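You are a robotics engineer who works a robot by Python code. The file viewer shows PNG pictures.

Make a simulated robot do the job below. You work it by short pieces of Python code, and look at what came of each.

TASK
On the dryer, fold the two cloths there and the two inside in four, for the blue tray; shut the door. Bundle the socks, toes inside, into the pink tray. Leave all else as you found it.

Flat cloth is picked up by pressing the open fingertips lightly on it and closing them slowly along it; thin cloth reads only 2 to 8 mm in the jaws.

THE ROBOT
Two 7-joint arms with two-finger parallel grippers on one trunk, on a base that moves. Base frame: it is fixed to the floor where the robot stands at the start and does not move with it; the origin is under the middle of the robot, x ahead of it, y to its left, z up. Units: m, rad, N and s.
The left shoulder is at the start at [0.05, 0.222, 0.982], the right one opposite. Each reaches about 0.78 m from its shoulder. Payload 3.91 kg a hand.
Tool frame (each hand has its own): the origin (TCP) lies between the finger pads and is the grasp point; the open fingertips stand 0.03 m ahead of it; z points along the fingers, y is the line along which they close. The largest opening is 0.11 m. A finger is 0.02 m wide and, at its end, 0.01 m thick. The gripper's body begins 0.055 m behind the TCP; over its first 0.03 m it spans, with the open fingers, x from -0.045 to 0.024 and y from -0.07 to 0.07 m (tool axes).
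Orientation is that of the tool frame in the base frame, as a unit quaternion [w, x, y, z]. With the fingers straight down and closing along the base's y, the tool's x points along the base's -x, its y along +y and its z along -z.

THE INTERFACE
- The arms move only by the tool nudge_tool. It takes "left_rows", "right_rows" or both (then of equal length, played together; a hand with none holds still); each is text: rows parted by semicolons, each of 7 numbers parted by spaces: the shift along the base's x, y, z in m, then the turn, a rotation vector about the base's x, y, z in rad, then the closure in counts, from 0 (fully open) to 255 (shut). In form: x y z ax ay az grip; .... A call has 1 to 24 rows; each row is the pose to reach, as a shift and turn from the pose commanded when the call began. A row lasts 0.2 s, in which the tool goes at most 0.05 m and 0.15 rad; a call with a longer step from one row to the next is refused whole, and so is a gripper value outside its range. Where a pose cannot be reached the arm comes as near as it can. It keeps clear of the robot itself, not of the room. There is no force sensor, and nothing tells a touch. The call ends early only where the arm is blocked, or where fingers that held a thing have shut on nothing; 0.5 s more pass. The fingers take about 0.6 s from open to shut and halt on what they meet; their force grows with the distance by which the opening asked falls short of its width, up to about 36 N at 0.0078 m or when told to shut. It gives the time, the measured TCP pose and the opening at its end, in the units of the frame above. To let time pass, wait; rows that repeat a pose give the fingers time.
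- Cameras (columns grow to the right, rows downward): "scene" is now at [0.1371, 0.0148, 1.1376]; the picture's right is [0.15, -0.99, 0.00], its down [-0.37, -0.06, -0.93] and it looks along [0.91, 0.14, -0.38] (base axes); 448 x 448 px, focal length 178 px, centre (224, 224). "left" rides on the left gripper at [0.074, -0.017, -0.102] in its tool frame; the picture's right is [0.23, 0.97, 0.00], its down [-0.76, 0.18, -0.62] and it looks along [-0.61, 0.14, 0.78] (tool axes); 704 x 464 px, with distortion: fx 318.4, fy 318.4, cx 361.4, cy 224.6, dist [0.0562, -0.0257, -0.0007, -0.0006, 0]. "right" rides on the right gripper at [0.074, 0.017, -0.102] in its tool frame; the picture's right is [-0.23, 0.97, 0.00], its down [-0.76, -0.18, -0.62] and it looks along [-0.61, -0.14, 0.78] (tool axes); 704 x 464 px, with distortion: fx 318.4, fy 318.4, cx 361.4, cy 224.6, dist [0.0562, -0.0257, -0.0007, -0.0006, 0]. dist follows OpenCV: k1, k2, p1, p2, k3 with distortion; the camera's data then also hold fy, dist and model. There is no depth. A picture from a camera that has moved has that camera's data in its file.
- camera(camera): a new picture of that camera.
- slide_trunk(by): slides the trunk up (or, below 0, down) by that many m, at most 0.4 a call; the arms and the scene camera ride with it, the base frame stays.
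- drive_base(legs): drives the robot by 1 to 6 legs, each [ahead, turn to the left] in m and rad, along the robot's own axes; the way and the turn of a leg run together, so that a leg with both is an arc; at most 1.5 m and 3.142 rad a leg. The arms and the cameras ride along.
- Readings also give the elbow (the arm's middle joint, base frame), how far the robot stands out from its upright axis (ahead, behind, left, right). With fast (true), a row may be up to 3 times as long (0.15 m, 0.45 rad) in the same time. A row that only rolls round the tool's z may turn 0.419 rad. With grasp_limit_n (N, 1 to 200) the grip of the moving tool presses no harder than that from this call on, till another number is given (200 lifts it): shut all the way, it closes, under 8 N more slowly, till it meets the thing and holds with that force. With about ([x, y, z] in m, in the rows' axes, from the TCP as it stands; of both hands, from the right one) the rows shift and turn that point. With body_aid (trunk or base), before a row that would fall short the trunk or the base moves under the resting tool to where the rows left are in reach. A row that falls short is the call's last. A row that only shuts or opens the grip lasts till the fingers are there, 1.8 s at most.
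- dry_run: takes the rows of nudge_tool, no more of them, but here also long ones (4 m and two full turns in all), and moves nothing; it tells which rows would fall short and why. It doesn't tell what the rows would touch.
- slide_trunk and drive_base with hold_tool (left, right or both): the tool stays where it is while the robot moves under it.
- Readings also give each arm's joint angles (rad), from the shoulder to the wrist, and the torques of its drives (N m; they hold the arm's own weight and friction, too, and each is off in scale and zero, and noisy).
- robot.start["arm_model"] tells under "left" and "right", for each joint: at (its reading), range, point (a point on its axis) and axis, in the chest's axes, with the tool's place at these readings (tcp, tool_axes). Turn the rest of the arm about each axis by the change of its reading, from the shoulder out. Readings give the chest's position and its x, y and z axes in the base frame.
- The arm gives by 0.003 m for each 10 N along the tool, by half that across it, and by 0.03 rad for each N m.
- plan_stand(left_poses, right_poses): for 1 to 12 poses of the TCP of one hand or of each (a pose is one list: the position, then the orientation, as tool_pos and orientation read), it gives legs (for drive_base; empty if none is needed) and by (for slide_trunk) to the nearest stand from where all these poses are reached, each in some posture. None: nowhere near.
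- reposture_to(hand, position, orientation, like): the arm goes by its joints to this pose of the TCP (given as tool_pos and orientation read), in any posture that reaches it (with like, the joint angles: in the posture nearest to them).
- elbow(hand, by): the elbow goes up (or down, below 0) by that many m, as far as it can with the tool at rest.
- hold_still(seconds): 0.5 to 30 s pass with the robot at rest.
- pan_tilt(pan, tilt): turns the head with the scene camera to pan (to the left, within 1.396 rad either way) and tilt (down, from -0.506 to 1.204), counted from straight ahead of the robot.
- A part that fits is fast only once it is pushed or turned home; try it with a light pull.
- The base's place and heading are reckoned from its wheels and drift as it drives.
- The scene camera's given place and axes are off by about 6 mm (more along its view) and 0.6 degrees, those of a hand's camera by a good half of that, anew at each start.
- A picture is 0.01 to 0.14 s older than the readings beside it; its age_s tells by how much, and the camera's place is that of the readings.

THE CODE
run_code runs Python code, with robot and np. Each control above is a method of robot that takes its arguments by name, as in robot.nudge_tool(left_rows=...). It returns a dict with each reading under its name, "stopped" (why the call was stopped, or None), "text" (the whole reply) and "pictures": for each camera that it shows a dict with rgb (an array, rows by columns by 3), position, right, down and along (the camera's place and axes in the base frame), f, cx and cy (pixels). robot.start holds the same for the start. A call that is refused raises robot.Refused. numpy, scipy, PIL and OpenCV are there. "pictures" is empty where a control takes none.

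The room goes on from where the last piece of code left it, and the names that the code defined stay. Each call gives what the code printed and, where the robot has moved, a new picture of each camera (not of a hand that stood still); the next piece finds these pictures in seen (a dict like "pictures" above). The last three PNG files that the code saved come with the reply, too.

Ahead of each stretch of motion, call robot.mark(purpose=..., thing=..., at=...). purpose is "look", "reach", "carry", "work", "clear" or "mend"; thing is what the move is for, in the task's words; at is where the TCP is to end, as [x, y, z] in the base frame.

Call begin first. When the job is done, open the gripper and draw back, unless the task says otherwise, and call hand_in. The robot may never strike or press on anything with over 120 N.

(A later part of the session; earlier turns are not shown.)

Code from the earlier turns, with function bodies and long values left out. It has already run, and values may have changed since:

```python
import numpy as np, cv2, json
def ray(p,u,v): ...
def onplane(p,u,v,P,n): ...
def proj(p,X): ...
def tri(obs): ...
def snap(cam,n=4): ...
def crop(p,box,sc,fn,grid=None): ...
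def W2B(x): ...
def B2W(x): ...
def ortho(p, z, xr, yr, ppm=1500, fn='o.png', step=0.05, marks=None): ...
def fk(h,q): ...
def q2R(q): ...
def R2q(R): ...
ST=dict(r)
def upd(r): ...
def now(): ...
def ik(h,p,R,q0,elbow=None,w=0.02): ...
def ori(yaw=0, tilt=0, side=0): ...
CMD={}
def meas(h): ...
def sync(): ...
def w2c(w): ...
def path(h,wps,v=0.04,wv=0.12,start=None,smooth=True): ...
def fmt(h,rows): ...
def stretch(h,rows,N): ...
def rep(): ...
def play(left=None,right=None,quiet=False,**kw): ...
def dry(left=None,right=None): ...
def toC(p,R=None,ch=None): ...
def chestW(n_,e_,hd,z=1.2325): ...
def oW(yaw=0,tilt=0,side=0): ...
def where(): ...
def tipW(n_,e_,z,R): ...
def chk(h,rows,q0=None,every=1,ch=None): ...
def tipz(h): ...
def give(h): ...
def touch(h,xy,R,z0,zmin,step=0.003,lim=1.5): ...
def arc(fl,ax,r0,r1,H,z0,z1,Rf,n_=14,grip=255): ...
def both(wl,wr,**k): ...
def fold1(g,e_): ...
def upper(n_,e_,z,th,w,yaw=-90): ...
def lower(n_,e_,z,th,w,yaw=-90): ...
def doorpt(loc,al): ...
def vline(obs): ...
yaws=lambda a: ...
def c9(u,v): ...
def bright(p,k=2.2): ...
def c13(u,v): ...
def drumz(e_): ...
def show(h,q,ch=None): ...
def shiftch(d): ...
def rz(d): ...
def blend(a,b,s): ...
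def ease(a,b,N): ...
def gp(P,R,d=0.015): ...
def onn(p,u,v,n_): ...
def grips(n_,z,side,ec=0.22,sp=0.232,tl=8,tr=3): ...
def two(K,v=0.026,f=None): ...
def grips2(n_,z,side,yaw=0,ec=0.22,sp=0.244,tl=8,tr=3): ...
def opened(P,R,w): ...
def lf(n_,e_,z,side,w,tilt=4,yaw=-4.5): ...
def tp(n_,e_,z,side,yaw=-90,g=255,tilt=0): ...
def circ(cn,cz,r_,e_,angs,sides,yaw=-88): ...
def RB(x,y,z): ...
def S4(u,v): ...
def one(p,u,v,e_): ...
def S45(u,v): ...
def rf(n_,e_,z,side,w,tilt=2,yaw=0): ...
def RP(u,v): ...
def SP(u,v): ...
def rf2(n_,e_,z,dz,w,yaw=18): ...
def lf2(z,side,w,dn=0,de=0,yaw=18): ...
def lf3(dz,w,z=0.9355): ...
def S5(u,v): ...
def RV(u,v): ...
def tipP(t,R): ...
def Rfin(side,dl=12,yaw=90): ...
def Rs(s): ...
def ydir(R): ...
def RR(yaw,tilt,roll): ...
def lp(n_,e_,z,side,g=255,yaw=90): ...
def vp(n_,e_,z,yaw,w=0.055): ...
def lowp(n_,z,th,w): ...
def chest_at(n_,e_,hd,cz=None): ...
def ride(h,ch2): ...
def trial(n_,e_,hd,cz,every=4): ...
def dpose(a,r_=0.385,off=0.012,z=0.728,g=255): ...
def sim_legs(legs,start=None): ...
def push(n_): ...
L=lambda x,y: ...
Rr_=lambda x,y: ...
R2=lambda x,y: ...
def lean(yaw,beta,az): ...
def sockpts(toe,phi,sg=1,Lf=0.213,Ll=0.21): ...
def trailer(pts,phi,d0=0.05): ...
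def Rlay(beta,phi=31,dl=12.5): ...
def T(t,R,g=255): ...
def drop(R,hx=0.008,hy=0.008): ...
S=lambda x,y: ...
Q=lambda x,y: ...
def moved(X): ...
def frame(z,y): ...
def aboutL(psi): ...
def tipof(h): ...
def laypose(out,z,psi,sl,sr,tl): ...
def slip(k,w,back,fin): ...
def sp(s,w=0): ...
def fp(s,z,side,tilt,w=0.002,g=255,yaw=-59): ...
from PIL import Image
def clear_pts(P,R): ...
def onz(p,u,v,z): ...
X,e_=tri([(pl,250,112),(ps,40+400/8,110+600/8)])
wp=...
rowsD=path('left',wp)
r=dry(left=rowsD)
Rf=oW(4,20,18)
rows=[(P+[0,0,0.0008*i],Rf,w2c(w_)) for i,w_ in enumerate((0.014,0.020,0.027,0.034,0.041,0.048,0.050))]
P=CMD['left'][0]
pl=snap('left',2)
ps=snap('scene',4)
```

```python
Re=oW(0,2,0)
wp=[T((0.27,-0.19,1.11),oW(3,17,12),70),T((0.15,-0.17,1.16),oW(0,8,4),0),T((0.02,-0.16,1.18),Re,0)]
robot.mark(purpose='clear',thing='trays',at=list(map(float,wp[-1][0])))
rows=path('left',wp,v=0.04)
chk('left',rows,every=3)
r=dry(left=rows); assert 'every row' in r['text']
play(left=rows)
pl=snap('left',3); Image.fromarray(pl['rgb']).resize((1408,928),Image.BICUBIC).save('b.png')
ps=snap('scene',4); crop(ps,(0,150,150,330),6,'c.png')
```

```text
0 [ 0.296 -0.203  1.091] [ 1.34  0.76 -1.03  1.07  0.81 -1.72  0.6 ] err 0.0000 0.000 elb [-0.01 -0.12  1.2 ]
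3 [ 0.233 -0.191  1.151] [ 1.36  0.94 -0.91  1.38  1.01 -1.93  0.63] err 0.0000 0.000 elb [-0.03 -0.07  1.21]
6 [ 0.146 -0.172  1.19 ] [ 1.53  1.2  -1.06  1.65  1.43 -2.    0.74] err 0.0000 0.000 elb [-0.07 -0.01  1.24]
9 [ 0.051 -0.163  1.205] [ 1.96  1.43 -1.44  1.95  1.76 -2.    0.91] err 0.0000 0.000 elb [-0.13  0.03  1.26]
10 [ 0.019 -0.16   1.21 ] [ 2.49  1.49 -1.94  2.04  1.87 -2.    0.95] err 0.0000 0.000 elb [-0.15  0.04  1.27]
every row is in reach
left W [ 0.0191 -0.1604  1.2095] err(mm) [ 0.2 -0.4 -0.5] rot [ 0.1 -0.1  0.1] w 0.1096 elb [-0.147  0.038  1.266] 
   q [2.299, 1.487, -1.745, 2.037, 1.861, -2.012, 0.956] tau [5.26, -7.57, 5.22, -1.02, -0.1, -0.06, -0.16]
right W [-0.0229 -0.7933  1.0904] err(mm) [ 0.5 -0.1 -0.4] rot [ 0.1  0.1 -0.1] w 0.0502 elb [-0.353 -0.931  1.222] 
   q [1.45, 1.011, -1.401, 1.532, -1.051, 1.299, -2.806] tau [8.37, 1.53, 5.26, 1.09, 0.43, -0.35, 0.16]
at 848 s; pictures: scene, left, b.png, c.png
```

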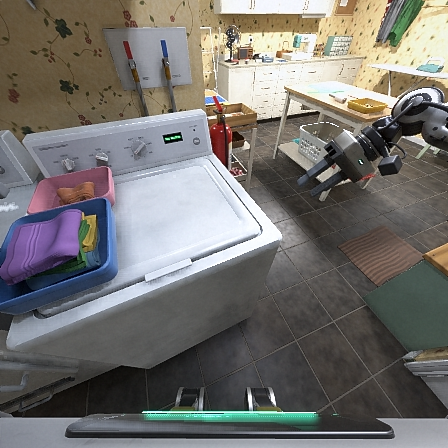

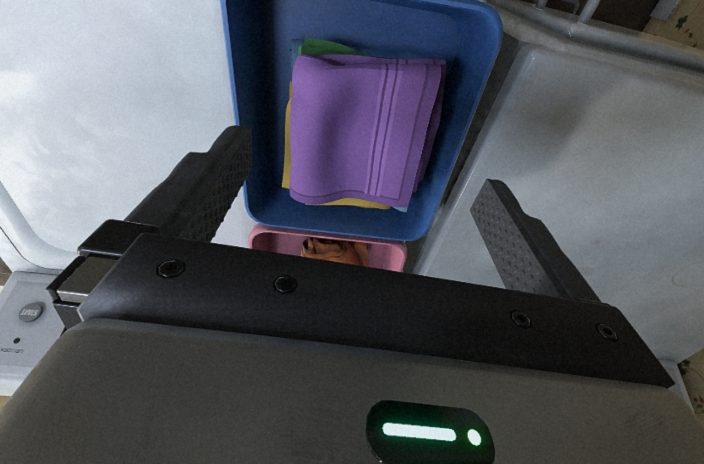

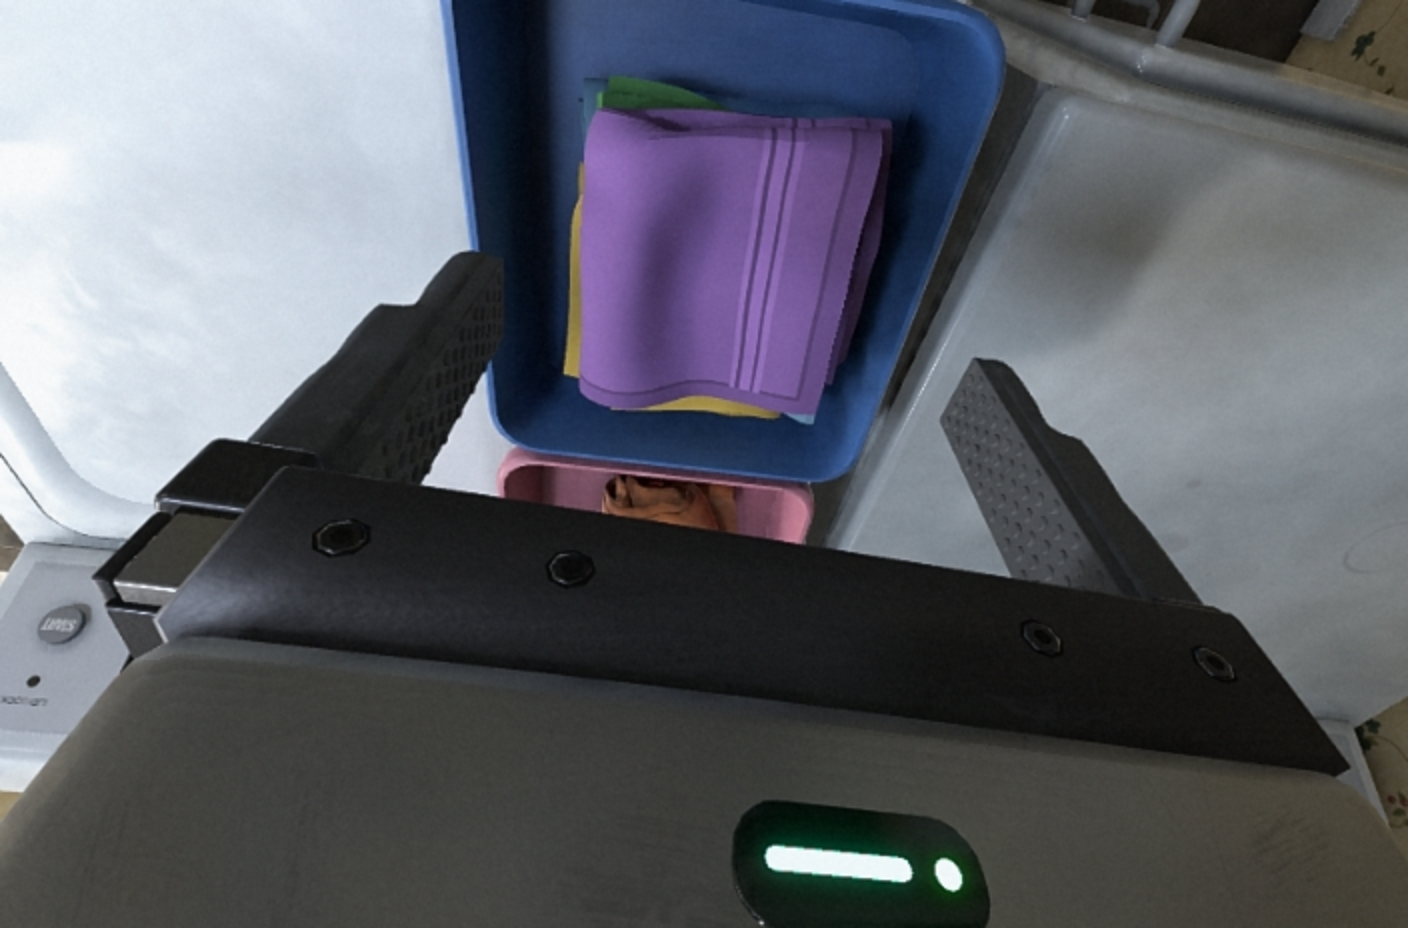

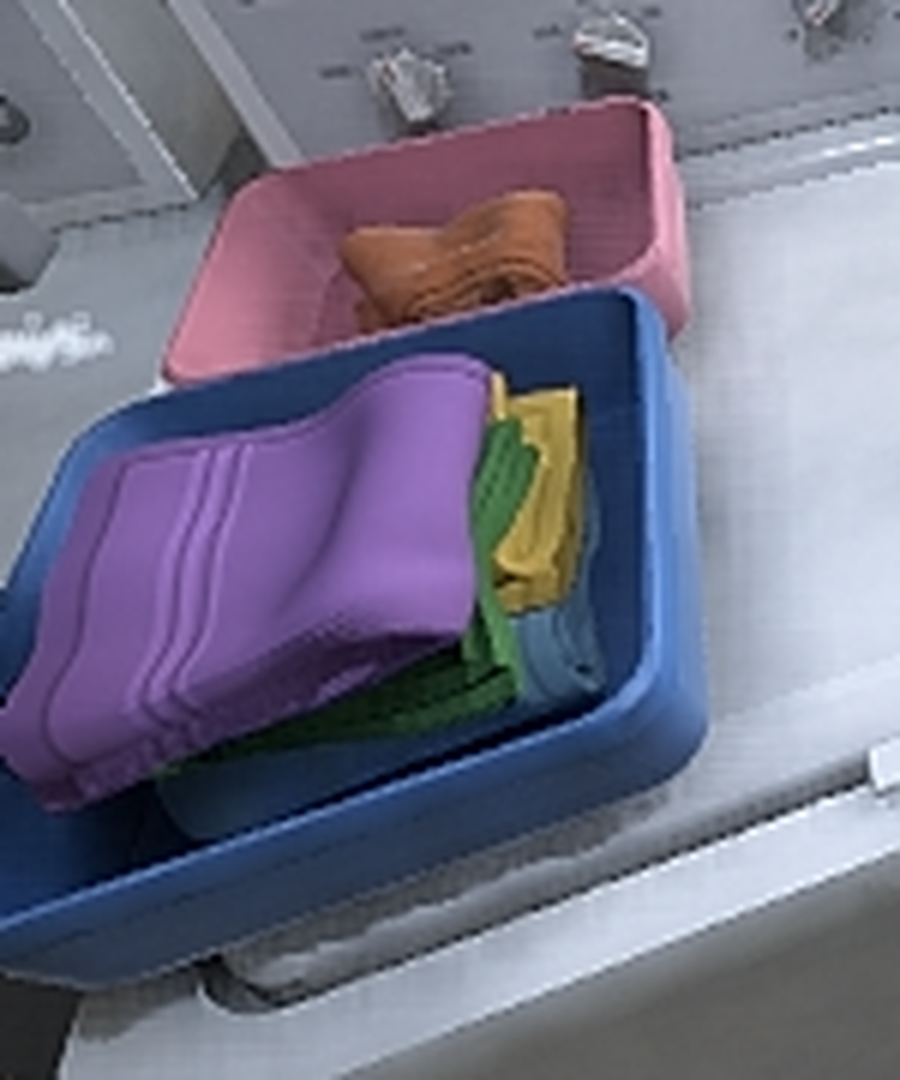

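```python
robot.mark(purpose='look',thing='dryer door',at=list(map(float,CMD['left'][0])))
r=upd(robot.pan_tilt(pan=1.15,tilt=0.85))
ps=snap('scene',4); Image.fromarray(ps['rgb']).resize((1120,1120),Image.BICUBIC).save('a.png')
crop(robot.start['pictures']['scene'],(270,150,390,200),9,'b.png')
pics=[(k,v) for k,v in globals().items() if isinstance(v,dict) and 'rgb' in v]
print([k for k,v in pics])
```

```text
['S0', 'S1', 'S2', 'S3', 'PL', 'PR', 'PL2', 'PR2', 'PL3', 'S6', 'SA', 'SB', 'Q2', 'S_b', 'SD', 'SE', 'QA', 'SF', 'QB', 'QC', 'QD', 'QE', 'QF', 'pl', 'ps', 'pr', 'pr2', 'prT', 'psA', 'plA', 'plB', 'p1', 'p2', 'pl2', 'prT2', 'prP', 'psP', 'pr0', 'prV', 'p_before', 'p0']
at 850 s; pictures: scene, a.png, b.png
```

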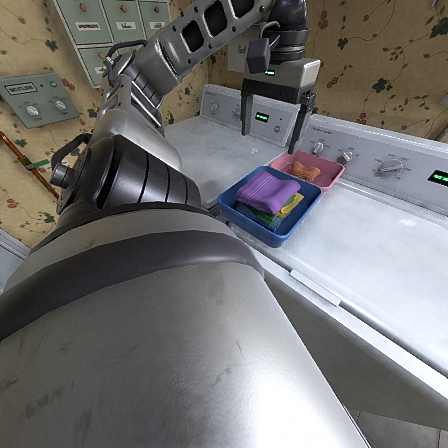

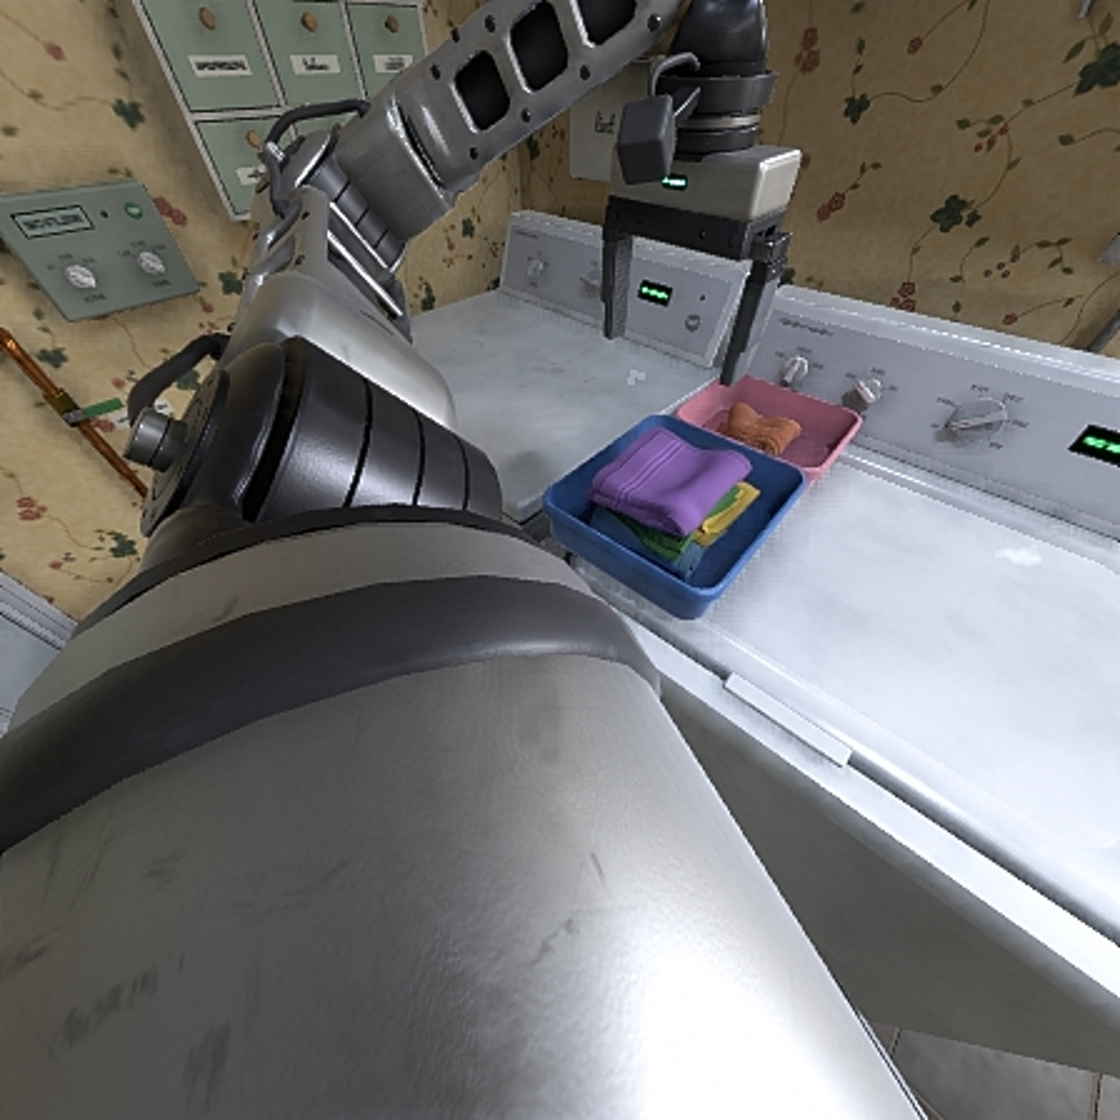

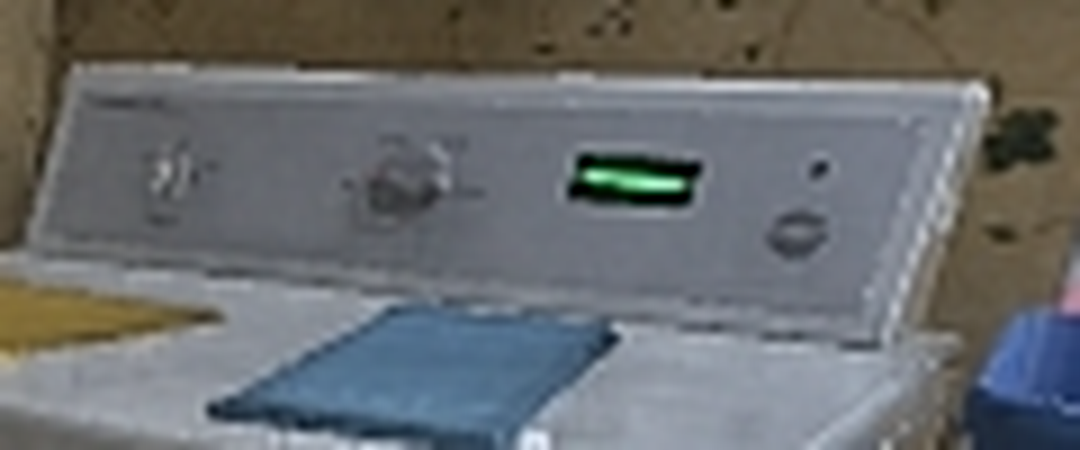

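```python
tiles=[]
for k in ['S0','S1','S2','S3','PL','PR','PL2','PR2','PL3','S6','SA','SB','Q2','S_b','SD','SE','QA','SF','QB','QC']:
    p=globals()[k]; im=p['rgb']
    # dryer display approx place
    X=W2B([0.52,0.235,1.02])-np.array(p['position']); cz=X@np.array(p['along'])
    if cz<0.05: continue
    u=p['cx']+p['f']*(X@np.array(p['right']))/cz; v=p['cy']+p['f']*(X@np.array(p['down']))/cz
    if not(0<u<im.shape[1] and 0<v<im.shape[0]): continue
    s=int(0.13*p['f']/cz)
    t=Image.fromarray(im).crop((int(u-s),int(v-s*0.7),int(u+s),int(v+s*0.7))).resize((400,280),Image.BICUBIC)
    t=np.array(t); cv2.putText(t,k,(5,25),0,0.8,(255,0,0),2); tiles.append(t)
print(len(tiles))
tiles=tiles[:12]
while len(tiles)%3: tiles.append(np.zeros_like(tiles[0]))
Image.fromarray(np.vstack([np.hstack(tiles[i:i+3]) for i in range(0,len(tiles),3)])).save('a.png')
pl=snap('left',5)
im=np.clip(pl['rgb'][0:110,470:704].astype(float)*1.8,0,255).astype(np.uint8)
Image.fromarray(im).resize((1170,550),Image.BICUBIC).save('b.png')
```

```text
16
at 850 s; pictures: a.png, b.png
```

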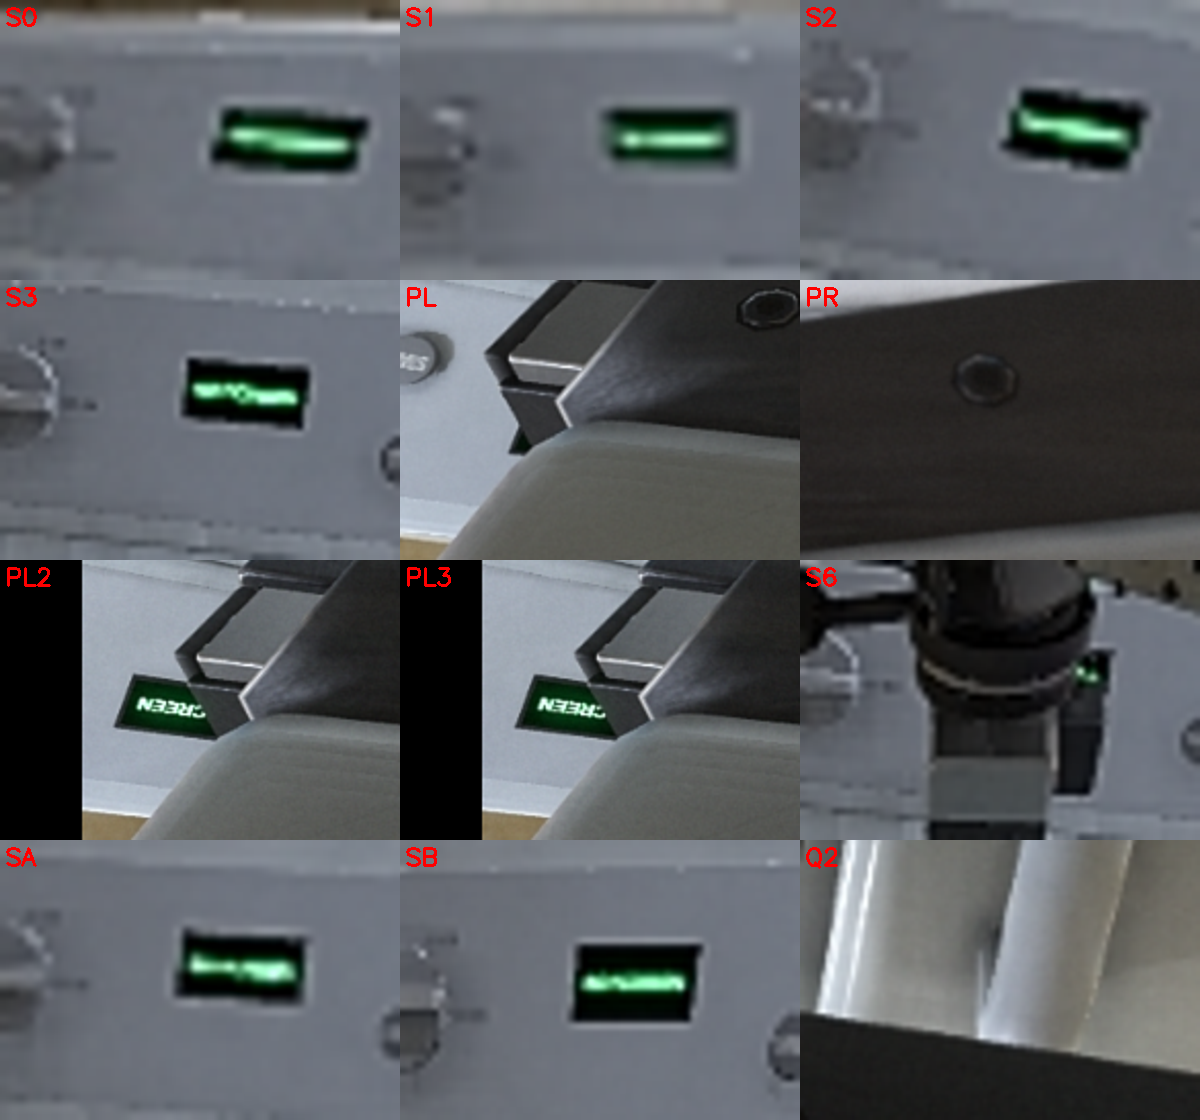

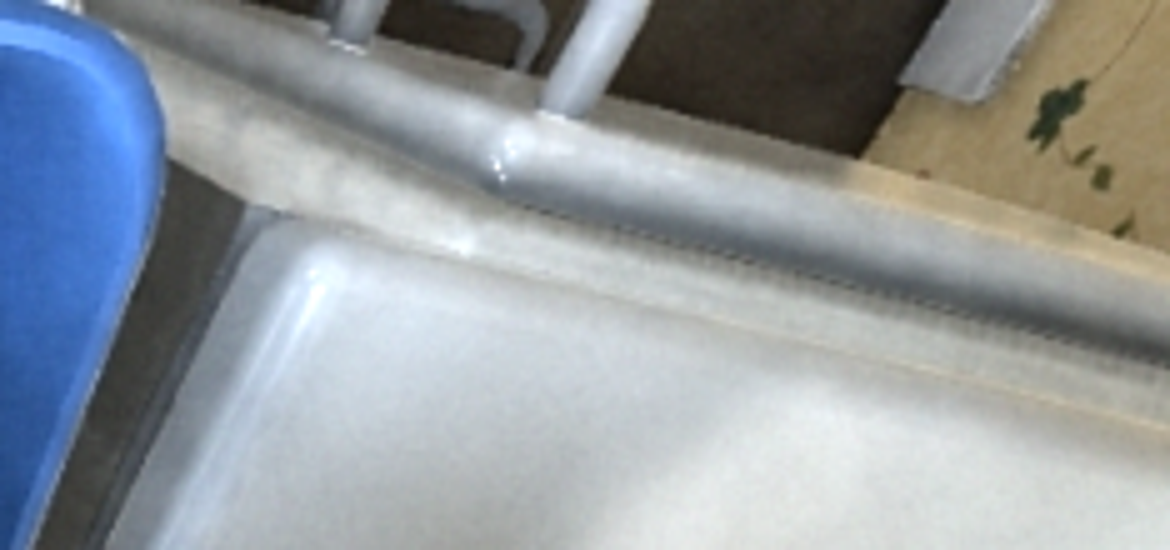

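Request:
hand_in()

```text
Handed in.
```

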